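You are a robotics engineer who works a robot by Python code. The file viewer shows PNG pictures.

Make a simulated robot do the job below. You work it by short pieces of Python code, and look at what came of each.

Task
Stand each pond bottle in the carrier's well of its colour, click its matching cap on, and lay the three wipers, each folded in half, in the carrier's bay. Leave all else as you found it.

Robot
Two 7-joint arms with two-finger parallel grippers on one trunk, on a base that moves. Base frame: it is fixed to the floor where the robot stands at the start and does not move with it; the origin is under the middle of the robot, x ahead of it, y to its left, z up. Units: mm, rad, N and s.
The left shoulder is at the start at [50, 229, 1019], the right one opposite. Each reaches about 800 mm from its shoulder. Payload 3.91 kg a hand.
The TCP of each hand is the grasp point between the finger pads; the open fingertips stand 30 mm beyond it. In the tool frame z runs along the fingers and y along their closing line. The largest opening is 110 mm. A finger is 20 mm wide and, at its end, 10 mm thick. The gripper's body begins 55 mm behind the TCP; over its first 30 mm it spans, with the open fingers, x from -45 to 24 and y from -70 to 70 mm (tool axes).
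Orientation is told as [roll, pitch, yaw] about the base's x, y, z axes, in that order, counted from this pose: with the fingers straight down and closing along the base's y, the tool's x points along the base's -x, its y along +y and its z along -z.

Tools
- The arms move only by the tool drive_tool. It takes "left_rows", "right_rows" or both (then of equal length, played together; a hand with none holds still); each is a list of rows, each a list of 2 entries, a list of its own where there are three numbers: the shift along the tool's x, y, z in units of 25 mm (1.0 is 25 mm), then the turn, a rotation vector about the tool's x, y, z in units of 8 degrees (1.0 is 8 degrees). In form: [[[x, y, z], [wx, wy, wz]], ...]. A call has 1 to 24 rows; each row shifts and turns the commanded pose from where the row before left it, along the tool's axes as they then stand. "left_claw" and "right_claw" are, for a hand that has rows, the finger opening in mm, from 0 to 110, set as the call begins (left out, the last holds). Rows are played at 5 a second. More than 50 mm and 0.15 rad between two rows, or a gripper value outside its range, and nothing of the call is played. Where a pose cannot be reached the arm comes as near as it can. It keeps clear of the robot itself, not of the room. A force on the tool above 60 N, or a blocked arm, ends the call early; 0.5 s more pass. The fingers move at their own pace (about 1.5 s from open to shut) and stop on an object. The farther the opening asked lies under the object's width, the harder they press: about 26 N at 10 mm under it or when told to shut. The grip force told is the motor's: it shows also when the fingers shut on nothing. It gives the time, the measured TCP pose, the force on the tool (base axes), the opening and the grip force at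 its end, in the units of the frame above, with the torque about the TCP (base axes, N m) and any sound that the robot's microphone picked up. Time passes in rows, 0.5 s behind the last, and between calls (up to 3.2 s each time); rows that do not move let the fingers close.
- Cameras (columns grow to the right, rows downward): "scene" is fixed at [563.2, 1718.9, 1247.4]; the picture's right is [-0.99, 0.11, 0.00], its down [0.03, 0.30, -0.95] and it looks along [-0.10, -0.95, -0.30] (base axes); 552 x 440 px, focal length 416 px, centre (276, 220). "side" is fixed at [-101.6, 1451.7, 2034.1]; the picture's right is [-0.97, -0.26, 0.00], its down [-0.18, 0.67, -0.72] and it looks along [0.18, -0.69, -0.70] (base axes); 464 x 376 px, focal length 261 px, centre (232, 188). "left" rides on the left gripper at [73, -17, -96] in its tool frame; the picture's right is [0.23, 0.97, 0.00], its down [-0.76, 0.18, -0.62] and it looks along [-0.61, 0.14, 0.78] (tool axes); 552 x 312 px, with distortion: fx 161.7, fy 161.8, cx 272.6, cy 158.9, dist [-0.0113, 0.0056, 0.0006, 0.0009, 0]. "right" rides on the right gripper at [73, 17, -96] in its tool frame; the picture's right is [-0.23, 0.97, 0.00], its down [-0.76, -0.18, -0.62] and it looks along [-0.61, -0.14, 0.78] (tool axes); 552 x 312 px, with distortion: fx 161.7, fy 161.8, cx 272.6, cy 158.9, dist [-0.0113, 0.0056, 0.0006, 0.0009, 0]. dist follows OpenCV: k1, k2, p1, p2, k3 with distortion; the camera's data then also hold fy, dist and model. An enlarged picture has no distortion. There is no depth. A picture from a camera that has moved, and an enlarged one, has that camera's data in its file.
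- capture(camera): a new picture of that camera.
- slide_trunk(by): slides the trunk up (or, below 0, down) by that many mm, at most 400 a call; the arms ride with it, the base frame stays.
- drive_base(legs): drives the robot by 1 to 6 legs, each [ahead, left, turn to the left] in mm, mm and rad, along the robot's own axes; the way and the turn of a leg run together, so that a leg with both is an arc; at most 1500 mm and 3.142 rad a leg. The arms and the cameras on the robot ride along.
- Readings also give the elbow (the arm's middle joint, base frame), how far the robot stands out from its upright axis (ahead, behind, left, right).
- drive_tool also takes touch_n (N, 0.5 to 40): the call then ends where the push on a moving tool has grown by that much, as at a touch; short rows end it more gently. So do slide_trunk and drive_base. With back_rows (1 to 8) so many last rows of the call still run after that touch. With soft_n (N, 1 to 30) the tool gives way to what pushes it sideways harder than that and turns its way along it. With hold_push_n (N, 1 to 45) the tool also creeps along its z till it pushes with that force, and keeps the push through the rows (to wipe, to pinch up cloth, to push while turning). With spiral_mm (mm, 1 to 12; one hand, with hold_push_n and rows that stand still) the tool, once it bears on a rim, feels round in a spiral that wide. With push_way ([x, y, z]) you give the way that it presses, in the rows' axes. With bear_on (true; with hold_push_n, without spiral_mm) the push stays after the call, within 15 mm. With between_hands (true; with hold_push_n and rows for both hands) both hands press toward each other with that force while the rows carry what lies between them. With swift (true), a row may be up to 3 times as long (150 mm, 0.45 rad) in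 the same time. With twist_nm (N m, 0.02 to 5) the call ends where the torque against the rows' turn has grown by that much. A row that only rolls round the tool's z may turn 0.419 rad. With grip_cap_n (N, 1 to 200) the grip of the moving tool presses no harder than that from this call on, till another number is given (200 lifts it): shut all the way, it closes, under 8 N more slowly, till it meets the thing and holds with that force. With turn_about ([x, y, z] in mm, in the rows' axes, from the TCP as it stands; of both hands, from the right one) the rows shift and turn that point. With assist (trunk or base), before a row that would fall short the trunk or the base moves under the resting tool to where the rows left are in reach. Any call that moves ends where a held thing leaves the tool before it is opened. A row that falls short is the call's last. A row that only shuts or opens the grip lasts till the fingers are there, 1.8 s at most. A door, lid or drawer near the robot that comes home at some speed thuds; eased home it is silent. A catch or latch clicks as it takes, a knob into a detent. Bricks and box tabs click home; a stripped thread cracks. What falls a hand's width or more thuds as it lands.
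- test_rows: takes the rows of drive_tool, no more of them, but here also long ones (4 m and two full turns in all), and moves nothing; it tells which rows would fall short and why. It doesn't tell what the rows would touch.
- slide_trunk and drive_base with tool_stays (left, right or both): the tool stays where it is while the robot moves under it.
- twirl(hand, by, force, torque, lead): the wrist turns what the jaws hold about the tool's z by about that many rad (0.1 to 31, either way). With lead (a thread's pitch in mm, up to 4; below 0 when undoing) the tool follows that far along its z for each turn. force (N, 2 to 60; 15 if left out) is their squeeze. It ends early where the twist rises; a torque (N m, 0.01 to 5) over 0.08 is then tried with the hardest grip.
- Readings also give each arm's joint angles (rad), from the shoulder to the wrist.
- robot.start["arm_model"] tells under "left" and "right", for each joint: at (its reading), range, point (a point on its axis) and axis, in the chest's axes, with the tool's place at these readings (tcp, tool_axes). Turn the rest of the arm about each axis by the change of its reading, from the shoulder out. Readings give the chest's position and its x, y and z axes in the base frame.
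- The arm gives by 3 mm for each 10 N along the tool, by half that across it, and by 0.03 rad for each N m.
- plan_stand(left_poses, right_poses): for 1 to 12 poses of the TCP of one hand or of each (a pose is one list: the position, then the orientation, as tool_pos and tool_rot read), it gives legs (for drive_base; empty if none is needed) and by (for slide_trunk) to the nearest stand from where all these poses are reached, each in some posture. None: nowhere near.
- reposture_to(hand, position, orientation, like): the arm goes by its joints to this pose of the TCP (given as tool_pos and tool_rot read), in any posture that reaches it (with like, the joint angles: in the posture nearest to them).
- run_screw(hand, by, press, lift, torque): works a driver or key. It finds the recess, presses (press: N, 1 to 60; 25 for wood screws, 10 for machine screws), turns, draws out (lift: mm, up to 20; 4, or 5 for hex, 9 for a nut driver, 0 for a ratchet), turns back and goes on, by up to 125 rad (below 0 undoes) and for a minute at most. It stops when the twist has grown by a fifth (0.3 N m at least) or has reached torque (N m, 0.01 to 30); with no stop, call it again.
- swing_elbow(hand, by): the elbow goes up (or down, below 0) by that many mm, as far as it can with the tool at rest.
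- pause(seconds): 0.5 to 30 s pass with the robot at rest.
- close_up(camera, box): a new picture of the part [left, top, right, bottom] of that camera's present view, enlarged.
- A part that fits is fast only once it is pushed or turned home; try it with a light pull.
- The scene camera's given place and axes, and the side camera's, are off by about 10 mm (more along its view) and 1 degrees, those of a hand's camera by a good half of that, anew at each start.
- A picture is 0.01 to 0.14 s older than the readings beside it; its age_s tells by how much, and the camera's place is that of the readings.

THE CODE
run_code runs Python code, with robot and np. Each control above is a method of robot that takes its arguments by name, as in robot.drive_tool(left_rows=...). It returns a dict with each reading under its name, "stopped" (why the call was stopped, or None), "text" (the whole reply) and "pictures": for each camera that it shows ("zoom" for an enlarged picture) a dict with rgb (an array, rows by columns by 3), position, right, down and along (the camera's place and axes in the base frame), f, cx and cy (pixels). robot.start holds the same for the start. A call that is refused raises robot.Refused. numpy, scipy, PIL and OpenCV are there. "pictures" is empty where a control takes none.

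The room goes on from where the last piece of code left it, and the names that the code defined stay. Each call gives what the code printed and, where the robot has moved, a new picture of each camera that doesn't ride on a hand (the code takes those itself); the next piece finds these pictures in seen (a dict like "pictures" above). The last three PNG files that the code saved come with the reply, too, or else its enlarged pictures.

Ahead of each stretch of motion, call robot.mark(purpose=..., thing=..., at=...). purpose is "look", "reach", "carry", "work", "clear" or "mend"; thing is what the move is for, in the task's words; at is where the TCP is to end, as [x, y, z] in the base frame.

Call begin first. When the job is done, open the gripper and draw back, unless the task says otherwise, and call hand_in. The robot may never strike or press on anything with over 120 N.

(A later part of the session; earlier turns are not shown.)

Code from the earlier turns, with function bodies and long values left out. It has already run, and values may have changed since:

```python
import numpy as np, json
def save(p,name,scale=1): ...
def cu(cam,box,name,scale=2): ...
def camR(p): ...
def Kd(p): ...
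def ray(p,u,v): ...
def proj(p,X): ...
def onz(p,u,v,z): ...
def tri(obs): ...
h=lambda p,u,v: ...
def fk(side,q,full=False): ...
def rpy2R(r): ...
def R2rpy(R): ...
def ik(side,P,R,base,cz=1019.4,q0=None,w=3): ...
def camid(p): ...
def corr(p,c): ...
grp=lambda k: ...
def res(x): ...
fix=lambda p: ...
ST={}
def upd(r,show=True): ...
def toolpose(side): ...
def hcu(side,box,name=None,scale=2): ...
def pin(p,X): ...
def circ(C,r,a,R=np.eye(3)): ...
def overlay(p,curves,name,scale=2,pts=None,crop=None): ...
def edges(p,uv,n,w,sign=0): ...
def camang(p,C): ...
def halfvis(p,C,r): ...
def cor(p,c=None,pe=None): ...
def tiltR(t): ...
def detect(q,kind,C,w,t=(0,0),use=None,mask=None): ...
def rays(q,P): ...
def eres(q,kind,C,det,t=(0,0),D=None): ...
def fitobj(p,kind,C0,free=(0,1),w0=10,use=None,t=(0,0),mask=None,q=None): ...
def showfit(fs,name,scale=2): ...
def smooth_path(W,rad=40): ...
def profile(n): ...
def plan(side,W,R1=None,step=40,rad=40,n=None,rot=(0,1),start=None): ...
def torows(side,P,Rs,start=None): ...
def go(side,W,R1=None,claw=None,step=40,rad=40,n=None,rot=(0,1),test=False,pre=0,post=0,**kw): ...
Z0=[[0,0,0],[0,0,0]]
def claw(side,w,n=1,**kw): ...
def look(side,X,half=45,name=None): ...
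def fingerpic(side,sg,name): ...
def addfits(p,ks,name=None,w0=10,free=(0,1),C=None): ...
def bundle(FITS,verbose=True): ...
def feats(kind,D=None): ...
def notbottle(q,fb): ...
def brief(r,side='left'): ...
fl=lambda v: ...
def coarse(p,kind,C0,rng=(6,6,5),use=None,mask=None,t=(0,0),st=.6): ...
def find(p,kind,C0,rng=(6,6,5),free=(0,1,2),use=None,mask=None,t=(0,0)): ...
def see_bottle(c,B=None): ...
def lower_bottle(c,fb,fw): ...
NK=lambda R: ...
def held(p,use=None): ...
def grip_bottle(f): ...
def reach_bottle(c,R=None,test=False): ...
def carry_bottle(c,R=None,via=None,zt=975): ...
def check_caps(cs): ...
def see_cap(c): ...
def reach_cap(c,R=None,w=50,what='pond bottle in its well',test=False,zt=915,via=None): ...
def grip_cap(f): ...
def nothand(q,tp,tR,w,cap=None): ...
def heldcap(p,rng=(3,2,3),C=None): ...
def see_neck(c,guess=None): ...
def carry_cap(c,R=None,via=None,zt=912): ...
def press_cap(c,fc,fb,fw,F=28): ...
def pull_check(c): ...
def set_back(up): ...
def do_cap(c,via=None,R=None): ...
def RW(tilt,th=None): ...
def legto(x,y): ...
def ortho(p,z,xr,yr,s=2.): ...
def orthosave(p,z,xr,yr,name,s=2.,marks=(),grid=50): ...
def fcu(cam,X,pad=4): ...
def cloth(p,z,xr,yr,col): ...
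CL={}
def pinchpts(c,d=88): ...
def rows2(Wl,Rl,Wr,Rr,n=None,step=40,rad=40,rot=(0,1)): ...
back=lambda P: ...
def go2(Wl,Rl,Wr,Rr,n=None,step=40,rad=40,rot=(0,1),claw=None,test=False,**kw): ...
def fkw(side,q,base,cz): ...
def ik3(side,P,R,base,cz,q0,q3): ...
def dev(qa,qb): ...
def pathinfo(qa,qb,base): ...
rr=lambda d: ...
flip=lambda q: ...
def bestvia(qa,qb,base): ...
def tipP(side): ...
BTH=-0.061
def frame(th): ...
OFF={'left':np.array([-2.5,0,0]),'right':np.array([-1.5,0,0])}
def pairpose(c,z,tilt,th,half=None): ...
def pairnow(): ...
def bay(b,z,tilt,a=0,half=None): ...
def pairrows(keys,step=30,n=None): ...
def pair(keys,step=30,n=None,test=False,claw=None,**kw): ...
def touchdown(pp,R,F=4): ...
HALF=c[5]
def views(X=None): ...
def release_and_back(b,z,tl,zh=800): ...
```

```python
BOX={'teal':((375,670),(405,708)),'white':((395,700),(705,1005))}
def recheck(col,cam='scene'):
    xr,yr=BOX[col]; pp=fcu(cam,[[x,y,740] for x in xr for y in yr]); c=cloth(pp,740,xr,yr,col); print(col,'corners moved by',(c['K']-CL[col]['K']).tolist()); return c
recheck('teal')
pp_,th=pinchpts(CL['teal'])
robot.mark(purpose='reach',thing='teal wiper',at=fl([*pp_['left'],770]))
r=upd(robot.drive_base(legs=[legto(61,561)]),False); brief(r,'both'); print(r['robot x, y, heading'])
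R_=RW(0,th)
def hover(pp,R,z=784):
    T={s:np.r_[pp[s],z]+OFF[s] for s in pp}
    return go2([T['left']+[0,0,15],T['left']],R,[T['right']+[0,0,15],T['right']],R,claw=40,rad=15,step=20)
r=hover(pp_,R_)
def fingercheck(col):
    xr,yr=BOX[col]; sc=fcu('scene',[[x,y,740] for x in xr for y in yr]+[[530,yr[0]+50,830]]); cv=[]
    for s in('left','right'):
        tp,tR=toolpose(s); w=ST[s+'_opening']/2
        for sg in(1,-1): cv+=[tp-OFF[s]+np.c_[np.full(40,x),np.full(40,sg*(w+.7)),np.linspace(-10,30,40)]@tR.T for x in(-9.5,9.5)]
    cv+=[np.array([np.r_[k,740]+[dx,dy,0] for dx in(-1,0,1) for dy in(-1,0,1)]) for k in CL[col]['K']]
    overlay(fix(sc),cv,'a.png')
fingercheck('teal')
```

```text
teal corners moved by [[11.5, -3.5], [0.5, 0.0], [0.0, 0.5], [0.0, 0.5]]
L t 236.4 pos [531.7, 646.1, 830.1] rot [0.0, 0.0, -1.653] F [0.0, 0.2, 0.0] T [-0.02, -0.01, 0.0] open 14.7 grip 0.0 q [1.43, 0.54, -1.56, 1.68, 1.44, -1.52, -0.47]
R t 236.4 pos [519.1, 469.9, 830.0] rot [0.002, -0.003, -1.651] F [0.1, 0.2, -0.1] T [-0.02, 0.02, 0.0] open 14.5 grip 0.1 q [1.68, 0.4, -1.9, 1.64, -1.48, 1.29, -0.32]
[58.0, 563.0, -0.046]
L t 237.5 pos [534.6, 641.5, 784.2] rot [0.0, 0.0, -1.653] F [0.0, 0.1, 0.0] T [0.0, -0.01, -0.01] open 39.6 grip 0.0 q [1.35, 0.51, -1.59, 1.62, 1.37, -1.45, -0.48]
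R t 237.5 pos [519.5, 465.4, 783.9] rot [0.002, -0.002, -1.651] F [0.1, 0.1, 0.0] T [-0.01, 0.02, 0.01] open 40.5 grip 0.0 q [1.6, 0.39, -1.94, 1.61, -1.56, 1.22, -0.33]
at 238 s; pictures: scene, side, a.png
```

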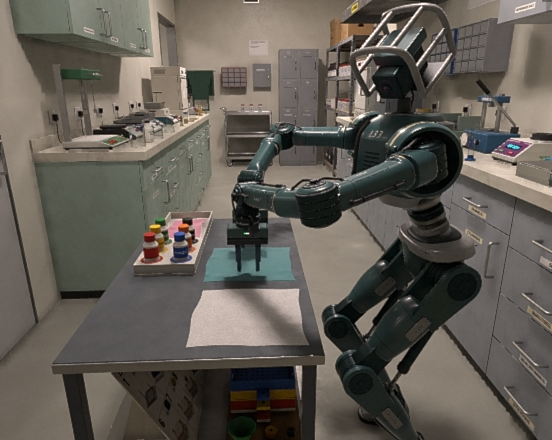

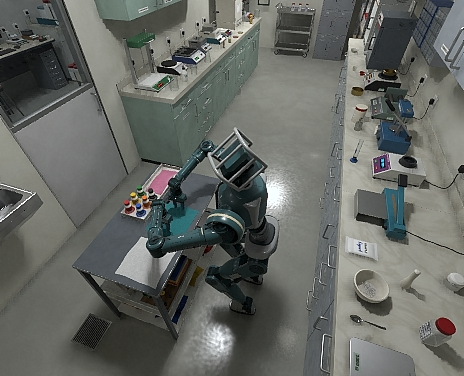

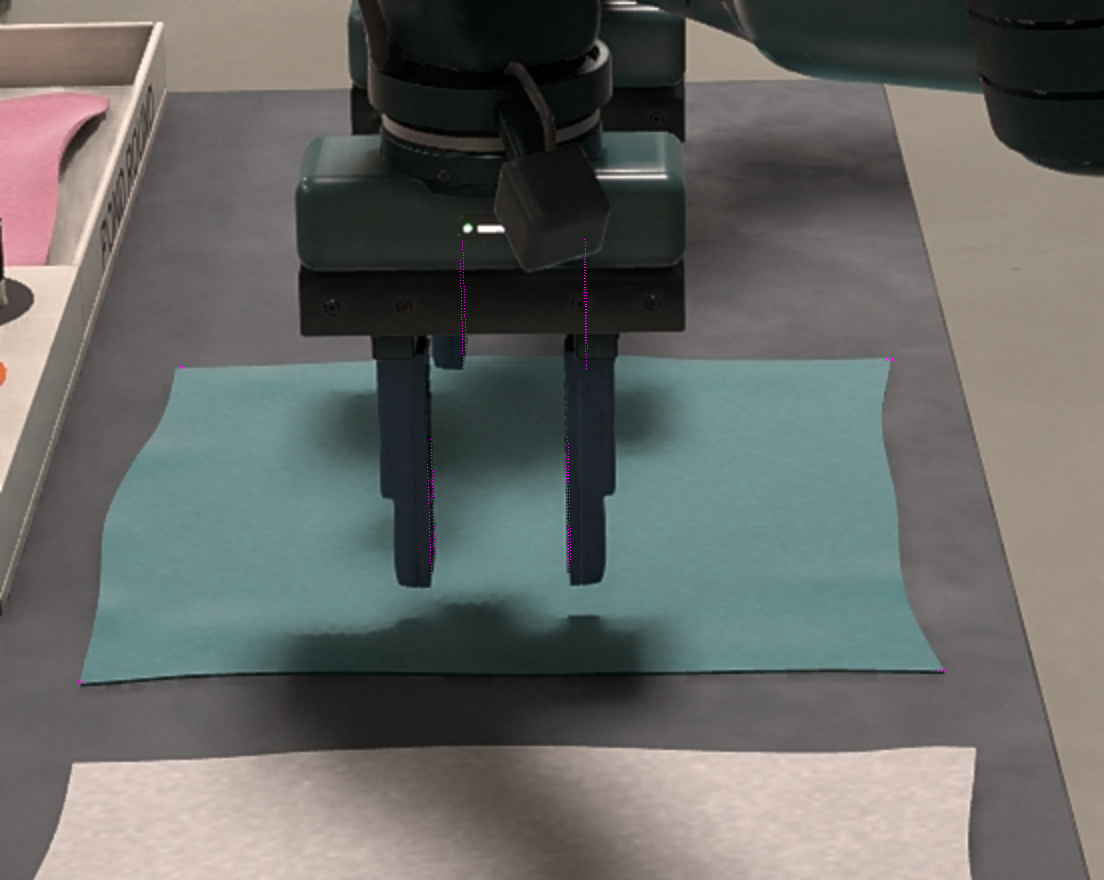

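```python
def pinch(side,zt,F=4):
    tp,_=toolpose(side)
    go(side,[[*(pp_[side]+OFF[side][:2]),zt]],None,n=3)
    r=upd(robot.drive_tool(**{side+'_rows':[Z0]*5},hold_push_n=F),False); brief(r,side)
    if r[side+'_wrist_force'][2]<F-1.5: r=upd(robot.drive_tool(**{side+'_rows':[Z0]*3},hold_push_n=F),False); brief(r,side)
    r=upd(robot.drive_tool(**{side+'_rows':[Z0],side+'_claw':0},hold_push_n=F),False); brief(r,side)
    return r[side+'_opening']>1.5
robot.mark(purpose='work',thing='teal wiper',at=fl([*pp_['right'],770]))
ok=pinch('right',771.5); print(ok)
fingercheck('teal'); HL=hcu('left',[80,20,470,240],'b.png'); HR=hcu('right',[80,0,470,220],'c.png')
```

```text
R t 238.4 pos [519.8, 467.5, 771.3] rot [0.002, -0.002, -1.651] F [0.0, 0.0, -0.6] T [-0.01, -0.01, 0.01] open 40.5 grip 0.1 q [1.58, 0.38, -1.95, 1.59, -1.57, 1.2, -0.32]
R t 239.8 pos [520.5, 467.5, 770.5] rot [-0.002, -0.002, -1.653] F [1.5, -0.1, 3.7] T [-0.07, 0.02, 0.01] open 39.6 grip 0.0 q [1.57, 0.37, -1.95, 1.58, -1.57, 1.2, -0.33]
R t 245.0 pos [520.6, 467.3, 770.6] rot [-0.002, 0.0, -1.654] F [0.6, -0.8, 4.4] T [-0.01, 0.02, -0.01] open 2.6 grip 4.5 q [1.57, 0.38, -1.94, 1.58, -1.57, 1.2, -0.33]
True
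at 245 s; pictures: scene, side, a.png, b.png, c.png
```

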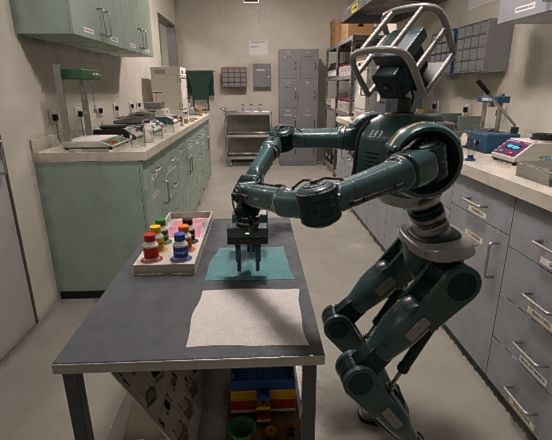

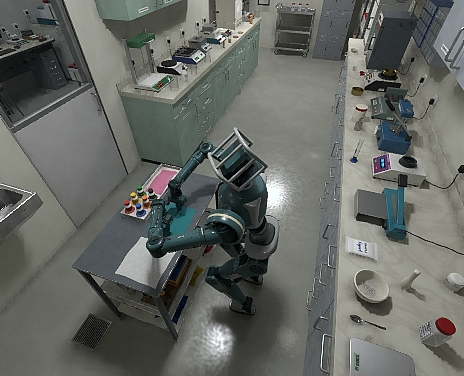

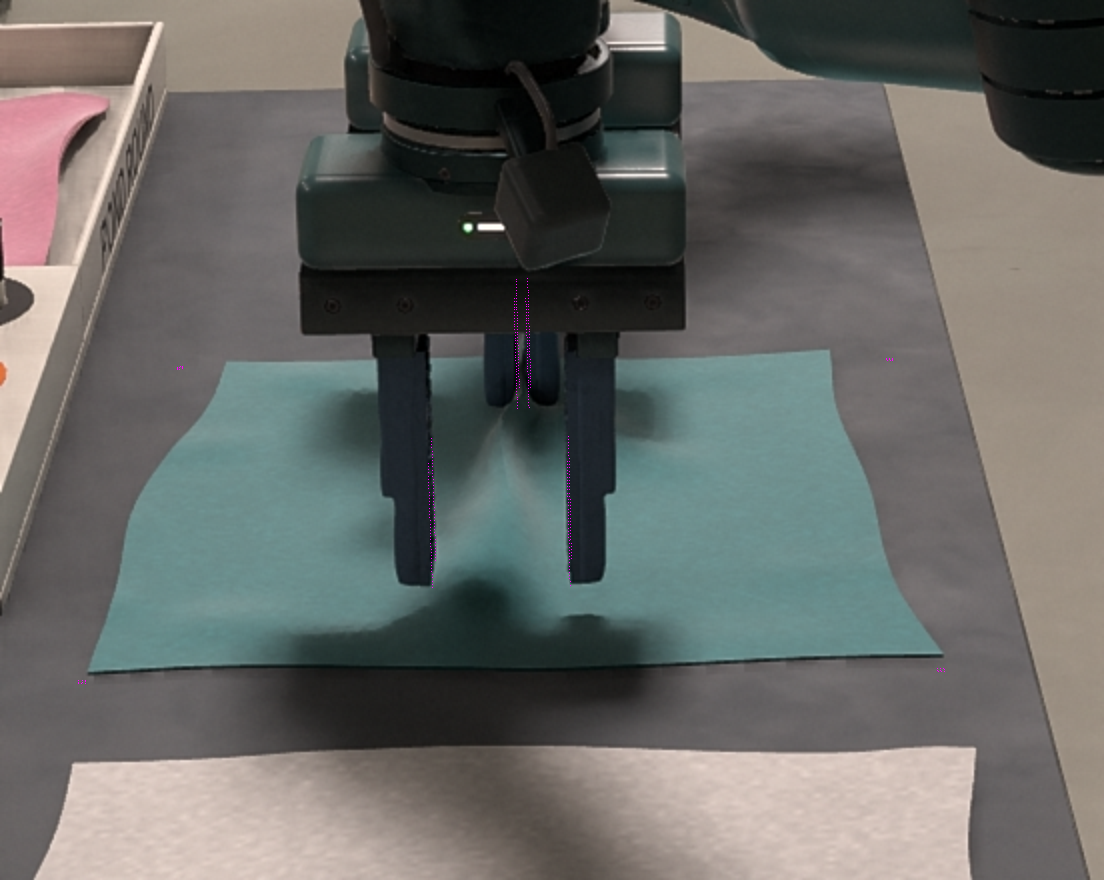

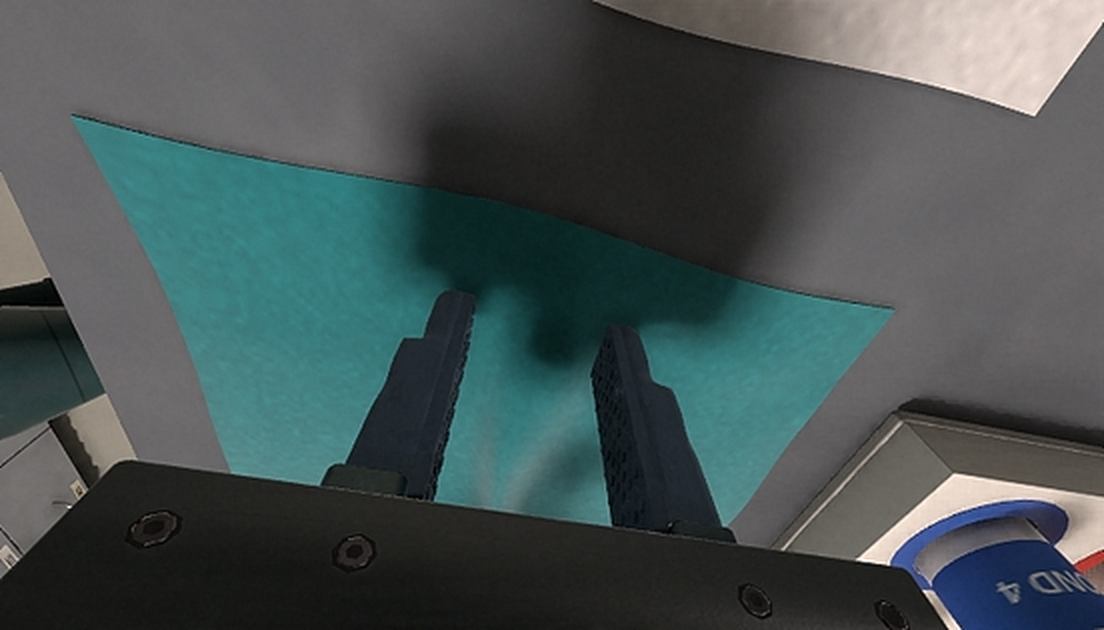

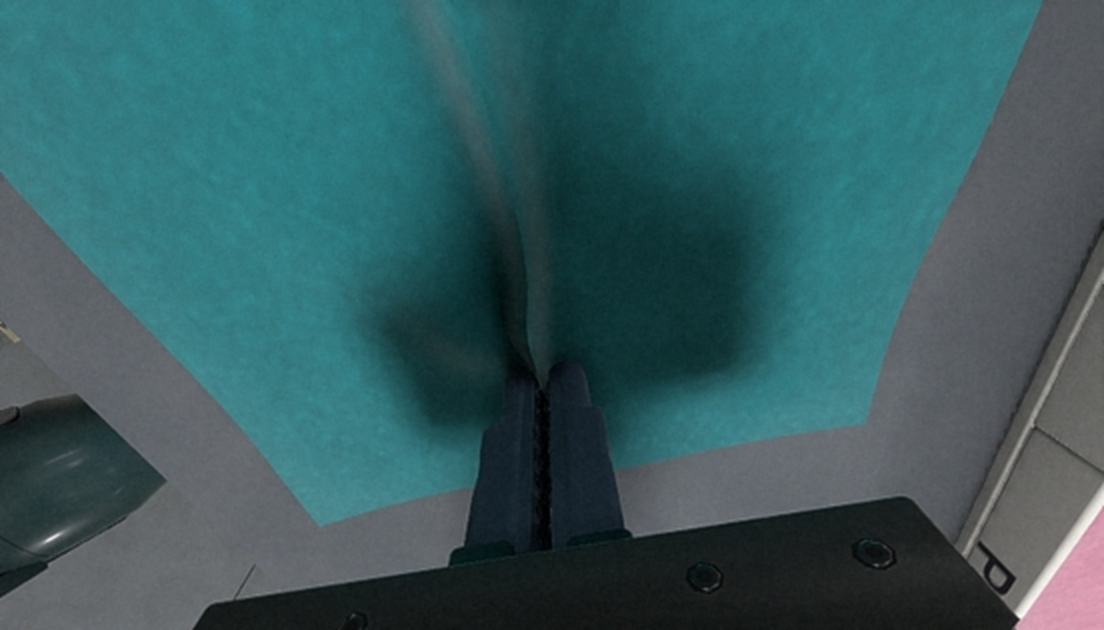

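```python
robot.mark(purpose='work',thing='teal wiper',at=fl([*pp_['left'],770]))
pp_['left']=pp_['left']+[-1,-1]
ok=pinch('left',770); print(ok)
fingercheck('teal'); HL=hcu('left',[80,20,470,240],'b.png')
```

```text
L t 245.9 pos [533.4, 640.4, 769.5] rot [0.0, 0.0, -1.653] F [0.0, 0.1, -0.2] T [0.0, -0.02, 0.0] open 39.6 grip 0.0 q [1.32, 0.5, -1.6, 1.6, 1.35, -1.43, -0.48]
L t 247.1 pos [533.3, 640.2, 768.6] rot [-0.002, 0.0, -1.653] F [-0.3, 1.0, 3.9] T [0.04, 0.09, -0.01] open 39.6 grip 0.2 q [1.32, 0.5, -1.6, 1.6, 1.35, -1.43, -0.49]
L t 252.3 pos [533.5, 640.1, 768.5] rot [-0.002, -0.002, -1.653] F [-1.2, -0.6, 5.2] T [-0.01, 0.01, 0.0] open 2.6 grip 5.1 q [1.32, 0.5, -1.6, 1.6, 1.35, -1.43, -0.49]
True
at 252 s; pictures: scene, side, a.png, b.png
```

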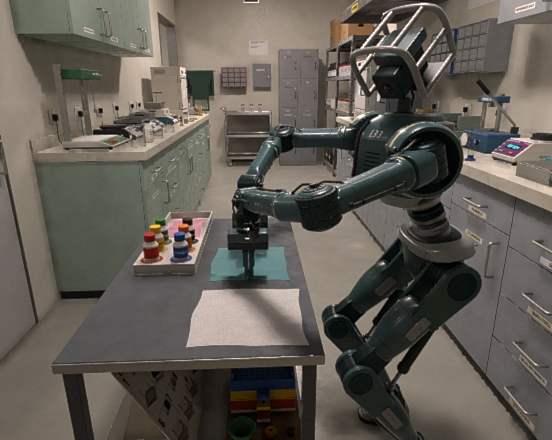

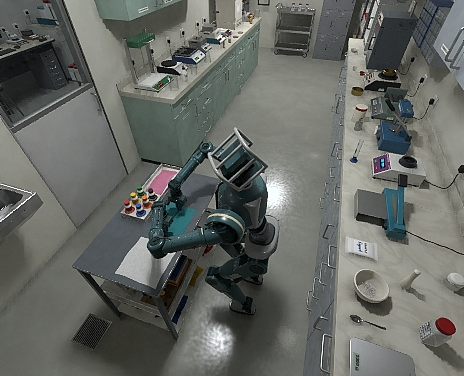

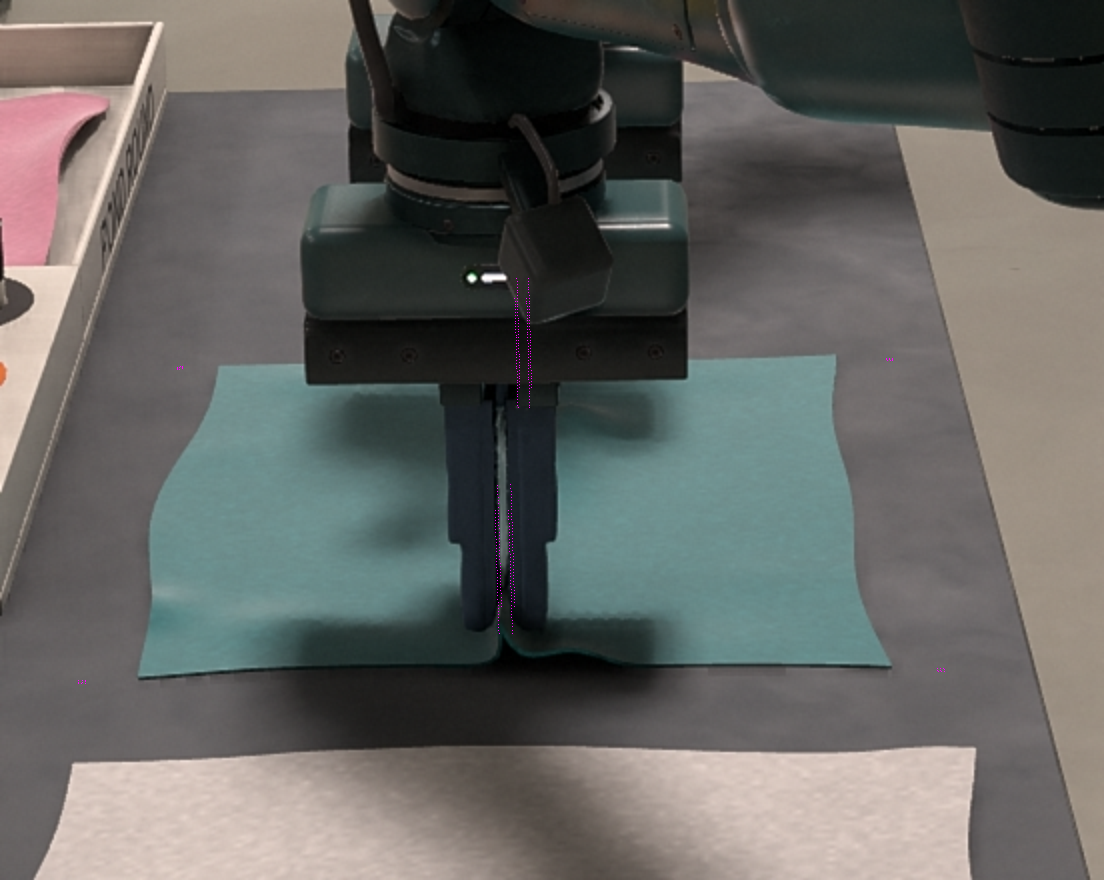

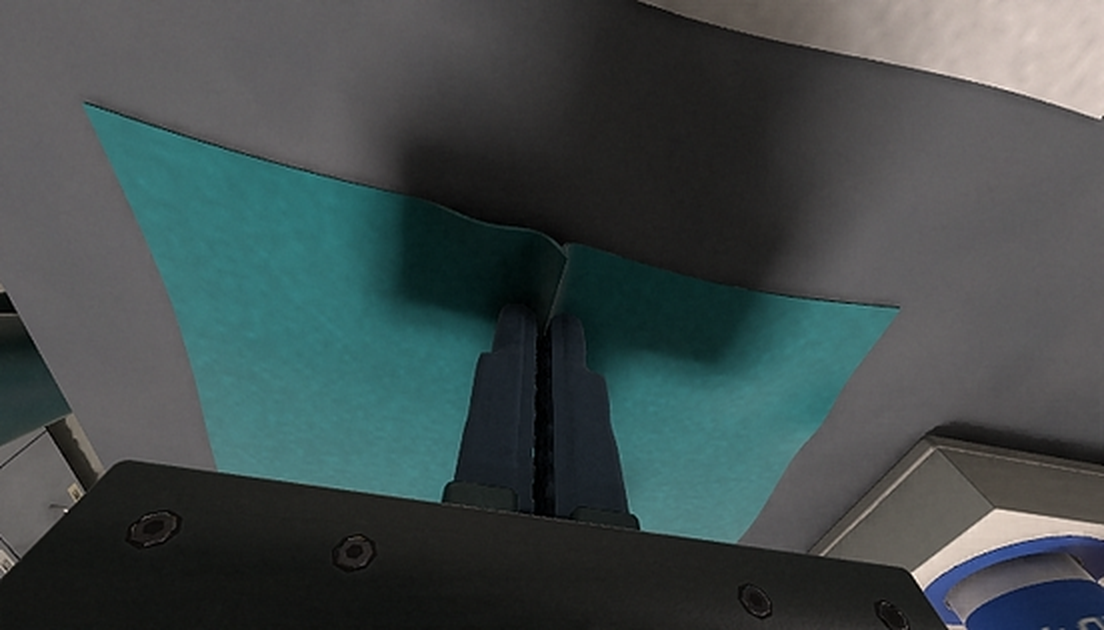

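```python
def lift_cloth(col):
    global HALF
    c=pairnow(); print(np.round(c,3).tolist()); HALF=c[5]
    robot.mark(purpose='work',thing=col+' wiper',at=fl([*pp_['left'],930]))
    r=pair([[c[0],c[1],800,0,c[4],HALF],[c[0]+15,c[1],900,4,-.075,HALF]],step=22)
    return min(r['left_opening'],r['right_opening'])>1.5
if lift_cloth('teal'):
    robot.mark(purpose='carry',thing='teal wiper',at=fl(pairpose(bay(-46,764,22)[:2],764,22,BTH)['left'][0]))
    r=upd(robot.drive_base(legs=[legto(43,257)]),False); brief(r,'both'); print(r['robot x, y, heading'])
    pair([bay(-60,912,25),bay(80,908,47),bay(95,885,51)],step=28,test=True)
sc,sd=views(); HL=hcu('left',[60,0,490,240],'c.png')
```

```text
[528.868, 553.623, 739.55, -0.115, -0.082, 86.711]
L t 254.8 pos [545.9, 640.6, 927.7] rot [0.066, -0.002, -1.646] F [0.1, 0.3, -0.3] T [-0.03, 0.0, -0.01] open 2.6 grip 5.5 q [1.56, 0.52, -1.44, 1.67, 1.52, -1.67, -0.46]
R t 254.8 pos [533.6, 467.9, 928.5] rot [0.065, 0.0, -1.644] F [-0.2, -0.1, -0.2] T [0.03, -0.02, 0.0] open 2.6 grip 4.5 q [1.83, 0.43, -1.78, 1.64, -1.4, 1.43, -0.36]
L t 258.0 pos [529.5, 328.2, 927.5] rot [0.073, 0.0, -1.649] F [-0.1, 0.1, -0.3] T [-0.02, -0.01, -0.01] open 2.6 grip 5.9 q [1.56, 0.52, -1.44, 1.68, 1.51, -1.66, -0.45]
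R t 258.0 pos [517.6, 154.9, 928.3] rot [0.065, 0.0, -1.646] F [-0.1, -0.4, -0.5] T [0.04, -0.02, 0.0] open 2.6 grip 3.4 q [1.83, 0.43, -1.78, 1.64, -1.4, 1.43, -0.36]
[47.3, 252.3, -0.049]
15 every row is in reach
at 258 s; pictures: scene, side, a.png, b.png, c.png
```

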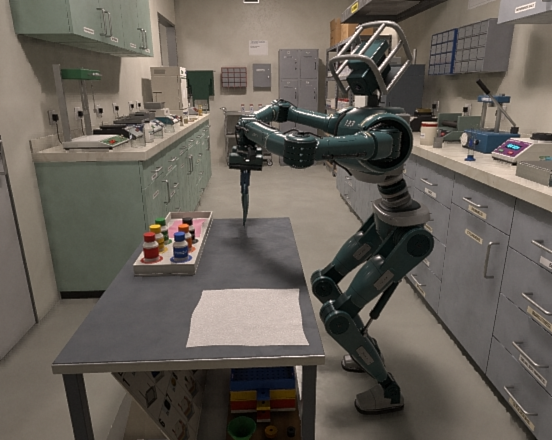

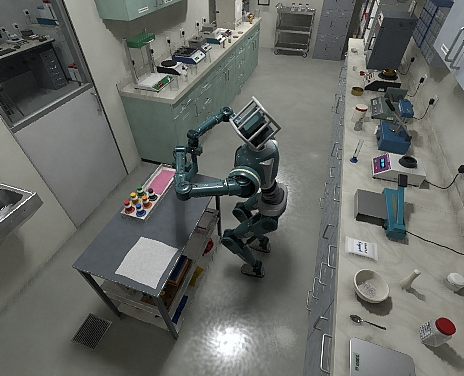

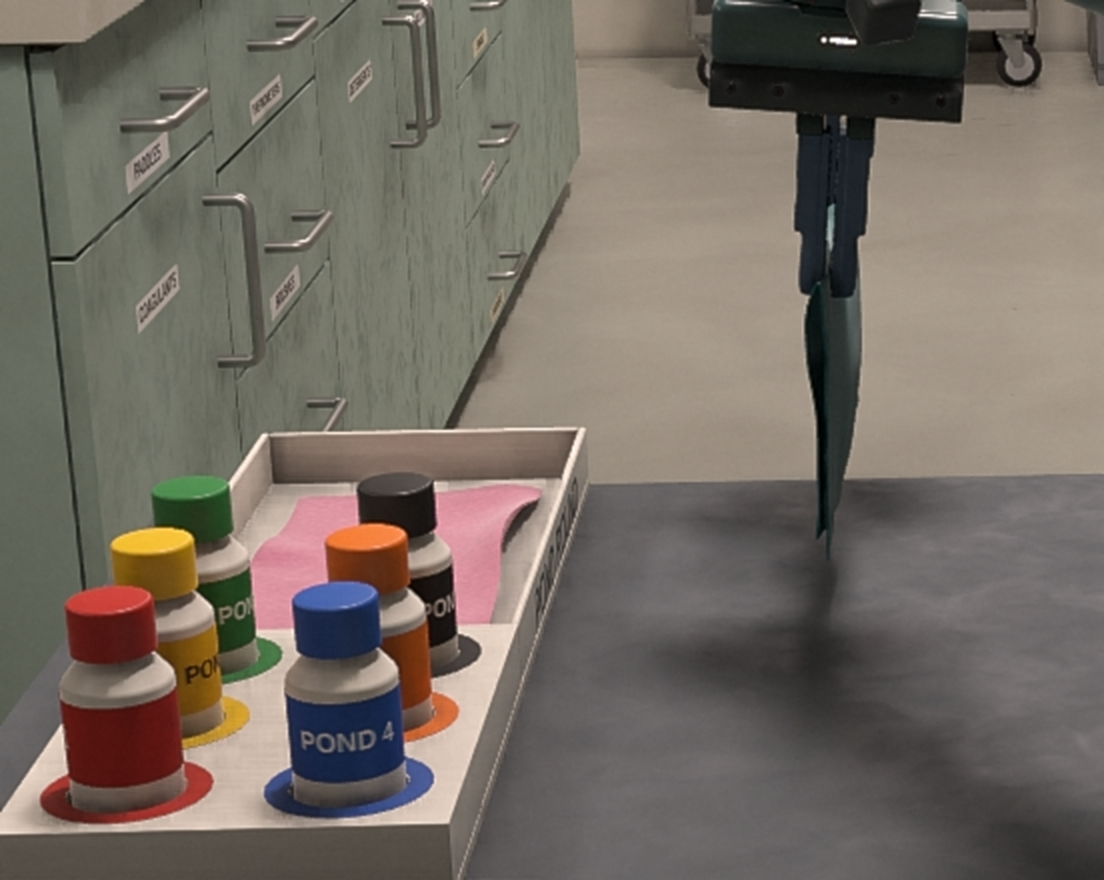

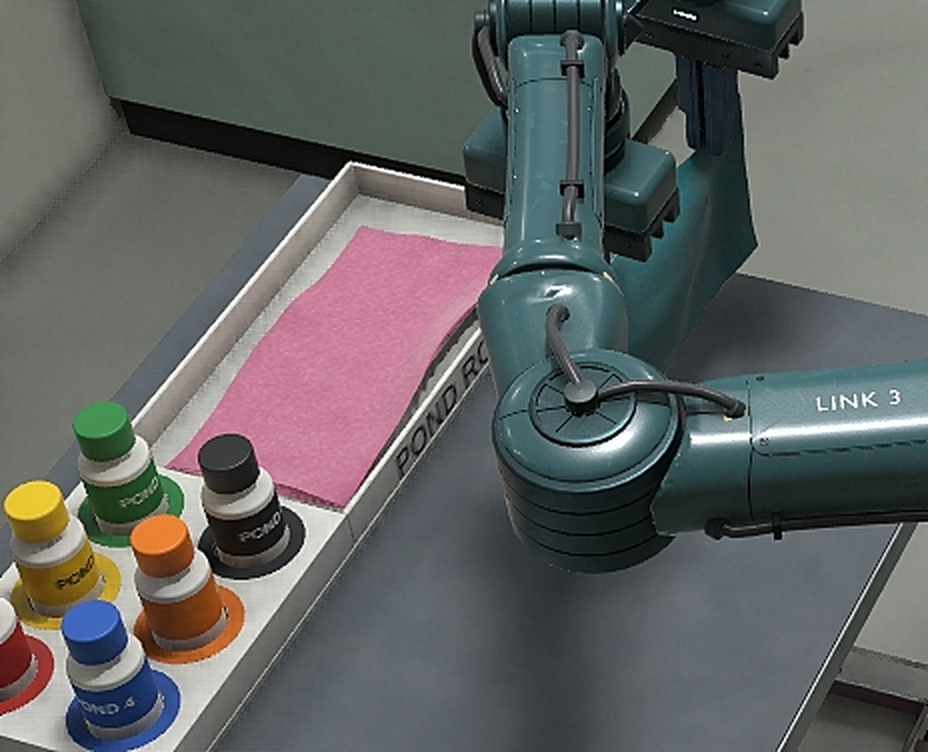

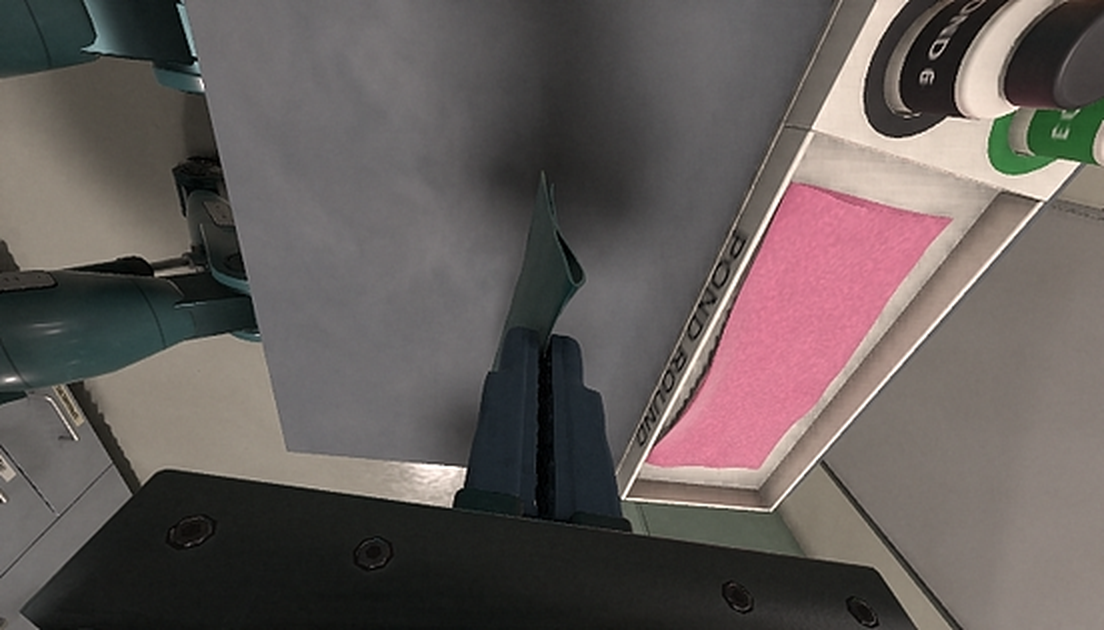

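```python
r=pair([bay(-60,912,25),bay(80,908,47),bay(95,885,51)],step=28)
if min(r['left_opening'],r['right_opening'])>1.5 and not r['stopped']:
    r=pair([bay(78,858,48),bay(35,817,40),bay(-10,783,31),bay(-45,766,24)],step=14)
sc,sd=views([[600,100,740],[860,100,740],[600,420,740],[860,420,740],[750,170,850]]); HL=hcu('left',[60,0,552,240],'b.png'); HR=hcu('right',[60,0,552,240],'c.png')
```

```text
L t 261.4 pos [823.0, 334.3, 904.0] rot [0.894, -0.005, -1.635] F [0.0, 0.9, -1.0] T [-0.06, -0.11, -0.06] open 2.6 grip 6.0 q [1.46, 0.16, -1.52, 0.7, 0.89, -0.77, -0.78]
R t 261.4 pos [813.4, 161.8, 903.6] rot [0.89, -0.003, -1.63] F [0.2, 0.5, -0.9] T [-0.02, -0.06, -0.02] open 2.6 grip 3.5 q [1.54, -0.1, -1.89, 0.43, -1.94, 0.71, -0.7]
L t 265.1 pos [694.4, 343.3, 793.8] rot [0.412, 0.005, -1.63] F [0.0, 0.6, -0.5] T [-0.06, -0.04, -0.01] open 2.6 grip 5.5 q [1.34, 0.35, -1.54, 1.11, 1.09, -1.15, -0.73]
R t 265.1 pos [684.6, 170.1, 793.1] rot [0.414, 0.002, -1.635] F [0.1, 0.4, -0.6] T [-0.04, -0.04, -0.01] open 2.6 grip 4.7 q [1.52, 0.12, -1.91, 0.97, -1.78, 1.0, -0.56]
at 265 s; pictures: scene, side, a.png, b.png, c.png
```

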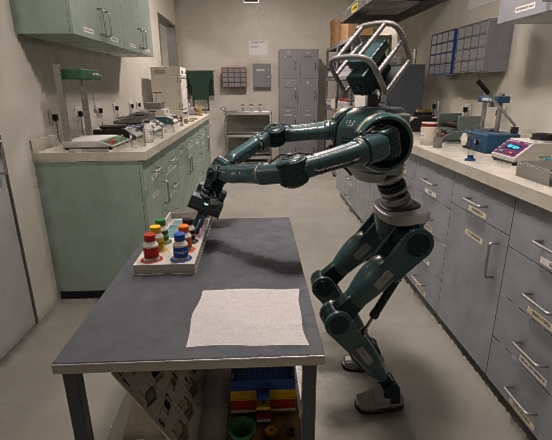

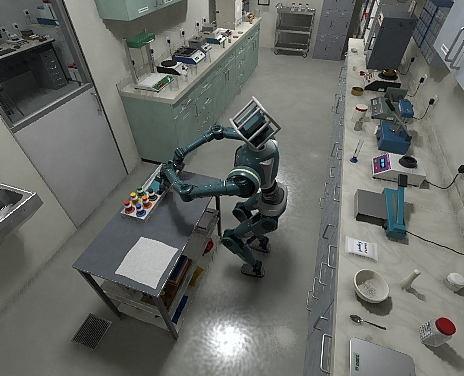

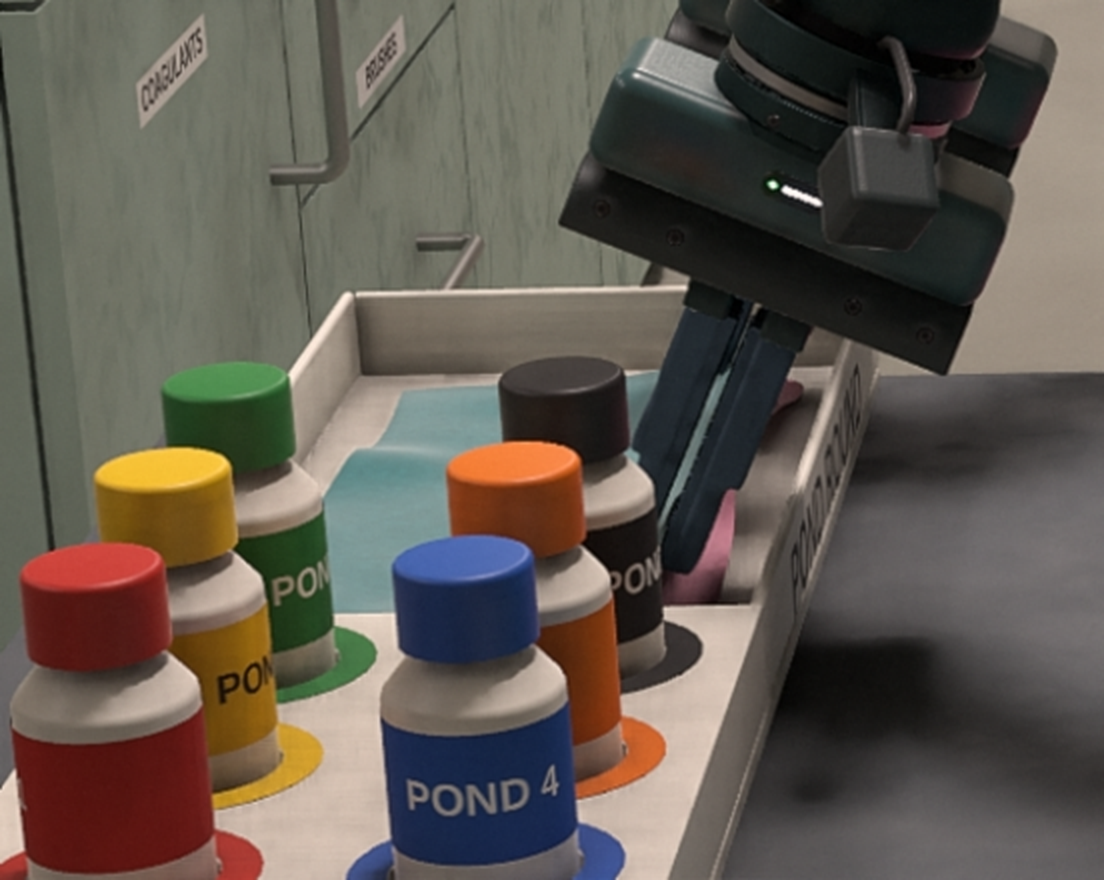

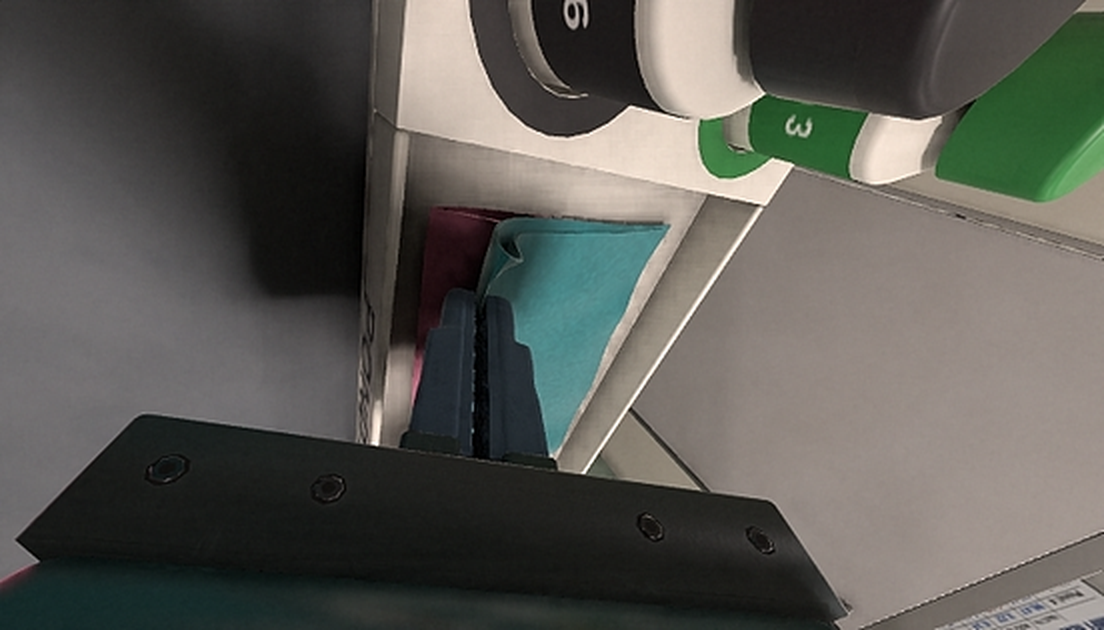

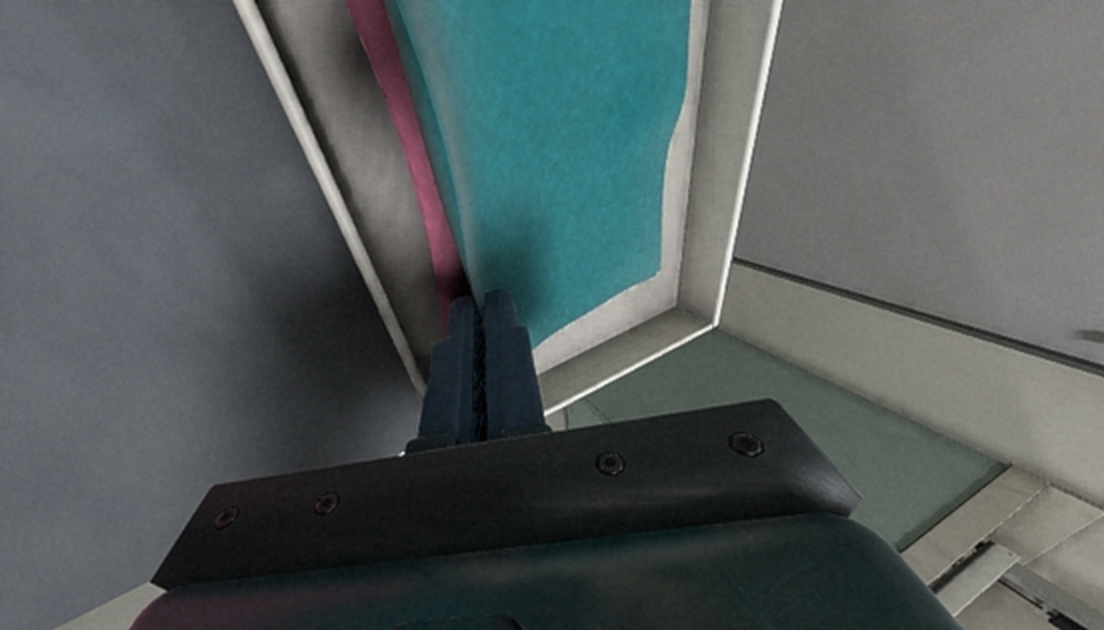

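```python
r=pair([bay(-46,770,42)],step=30)
HL=hcu('left',[160,40,450,200],'b.png'); HR=hcu('right',[60,0,552,240],'c.png')
```

```text
L t 266.6 pos [685.3, 343.5, 792.8] rot [0.736, -0.004, -1.634] F [0.1, 1.3, -0.9] T [-0.1, -0.09, -0.06] open 2.6 grip 5.5 q [1.3, 0.48, -1.63, 1.41, 0.66, -0.99, -0.34]
R t 266.6 pos [676.5, 169.9, 793.4] rot [0.735, 0.003, -1.628] F [0.1, 0.0, -0.8] T [-0.03, -0.06, 0.02] open 2.6 grip 4.6 q [1.56, 0.2, -2.04, 1.29, -2.29, 0.9, -0.03]
at 267 s; pictures: scene, side, b.png, c.png
```

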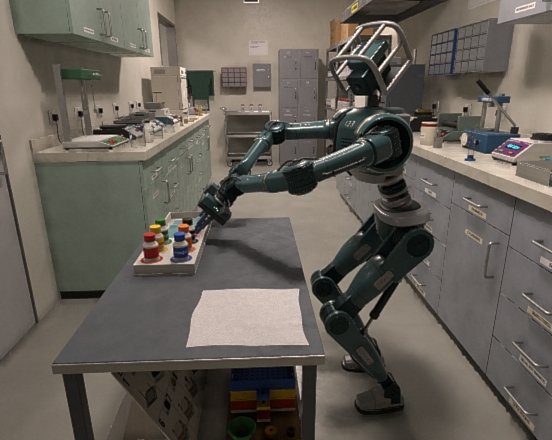

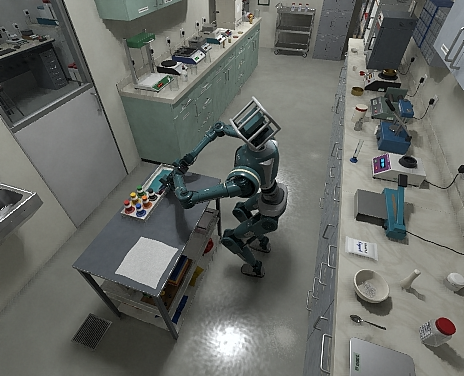

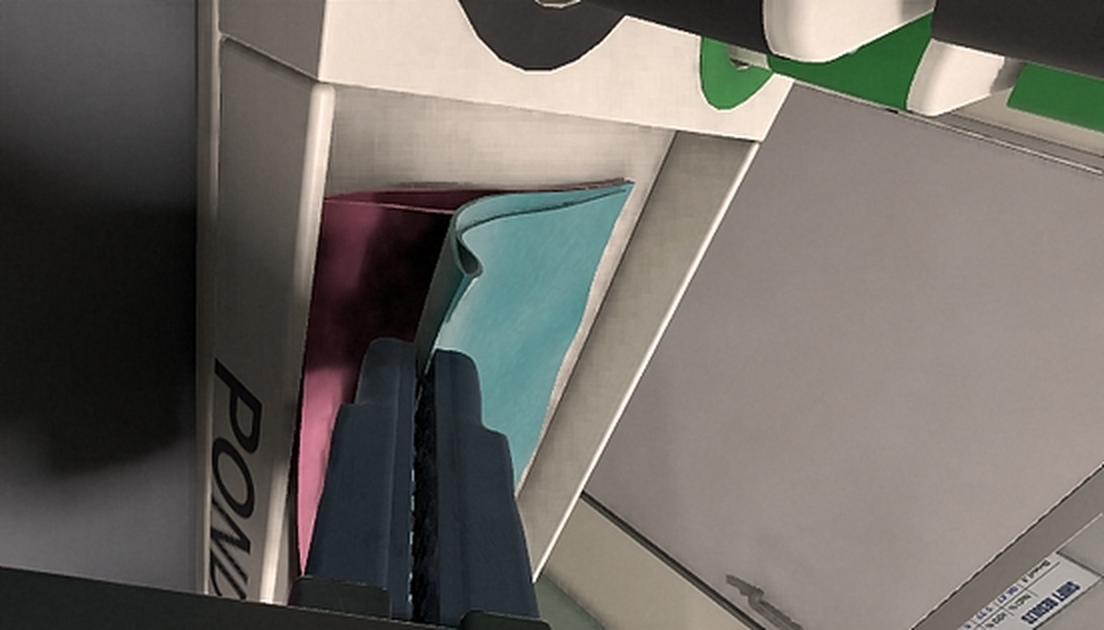

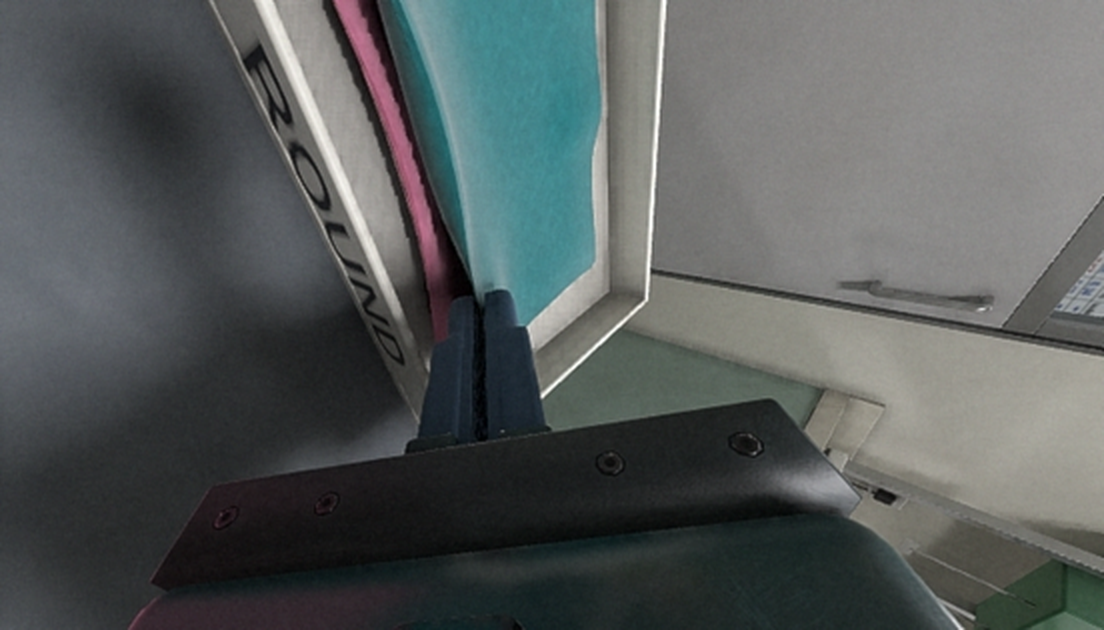

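```python
def release_and_back(b,z,tl,end):
    robot.mark(purpose='clear',thing='wiper in the bay',at=fl(pairpose(bay(b-40,z+50,tl)[:2],z+50,tl,BTH)['left'][0]))
    r=upd(robot.drive_tool(left_rows=[Z0],right_rows=[Z0],left_claw=15,right_claw=15),False); brief(r,'both')
    t=np.tan(np.radians(tl-4))
    return pair([bay(b-22*t,z+22,tl),bay(b-52*t,z+52,tl-6),bay(-160,835,12,half=88),end],step=26)
r=release_and_back(-46,770,42,[514,250,800,0,-.078,88])
sc,sd=views([[600,100,740],[860,100,740],[600,420,740],[860,420,740],[750,170,800]])
```

```text
L t 267.2 pos [685.3, 343.2, 792.8] rot [0.736, -0.004, -1.634] F [0.1, 1.3, -0.8] T [-0.1, -0.08, -0.07] open 14.5 grip 0.0 q [1.3, 0.48, -1.63, 1.41, 0.66, -0.99, -0.34]
R t 267.2 pos [676.5, 170.1, 793.2] rot [0.735, 0.003, -1.628] F [-0.3, 0.1, -0.8] T [-0.03, -0.1, 0.0] open 14.5 grip 0.2 q [1.56, 0.2, -2.04, 1.29, -2.29, 0.9, -0.03]
L t 270.1 pos [518.4, 337.2, 829.3] rot [0.0, 0.003, -1.643] F [-0.2, 0.3, -0.2] T [-0.03, -0.03, 0.0] open 14.5 grip 0.1 q [1.4, 0.54, -1.53, 1.67, 1.41, -1.54, -0.47]
R t 270.1 pos [504.5, 163.3, 829.1] rot [0.0, -0.002, -1.654] F [-0.3, 0.3, -0.1] T [-0.04, -0.03, 0.01] open 14.5 grip 0.1 q [1.66, 0.39, -1.88, 1.62, -1.5, 1.29, -0.32]
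at 270 s; pictures: scene, side, a.png, b.png
```

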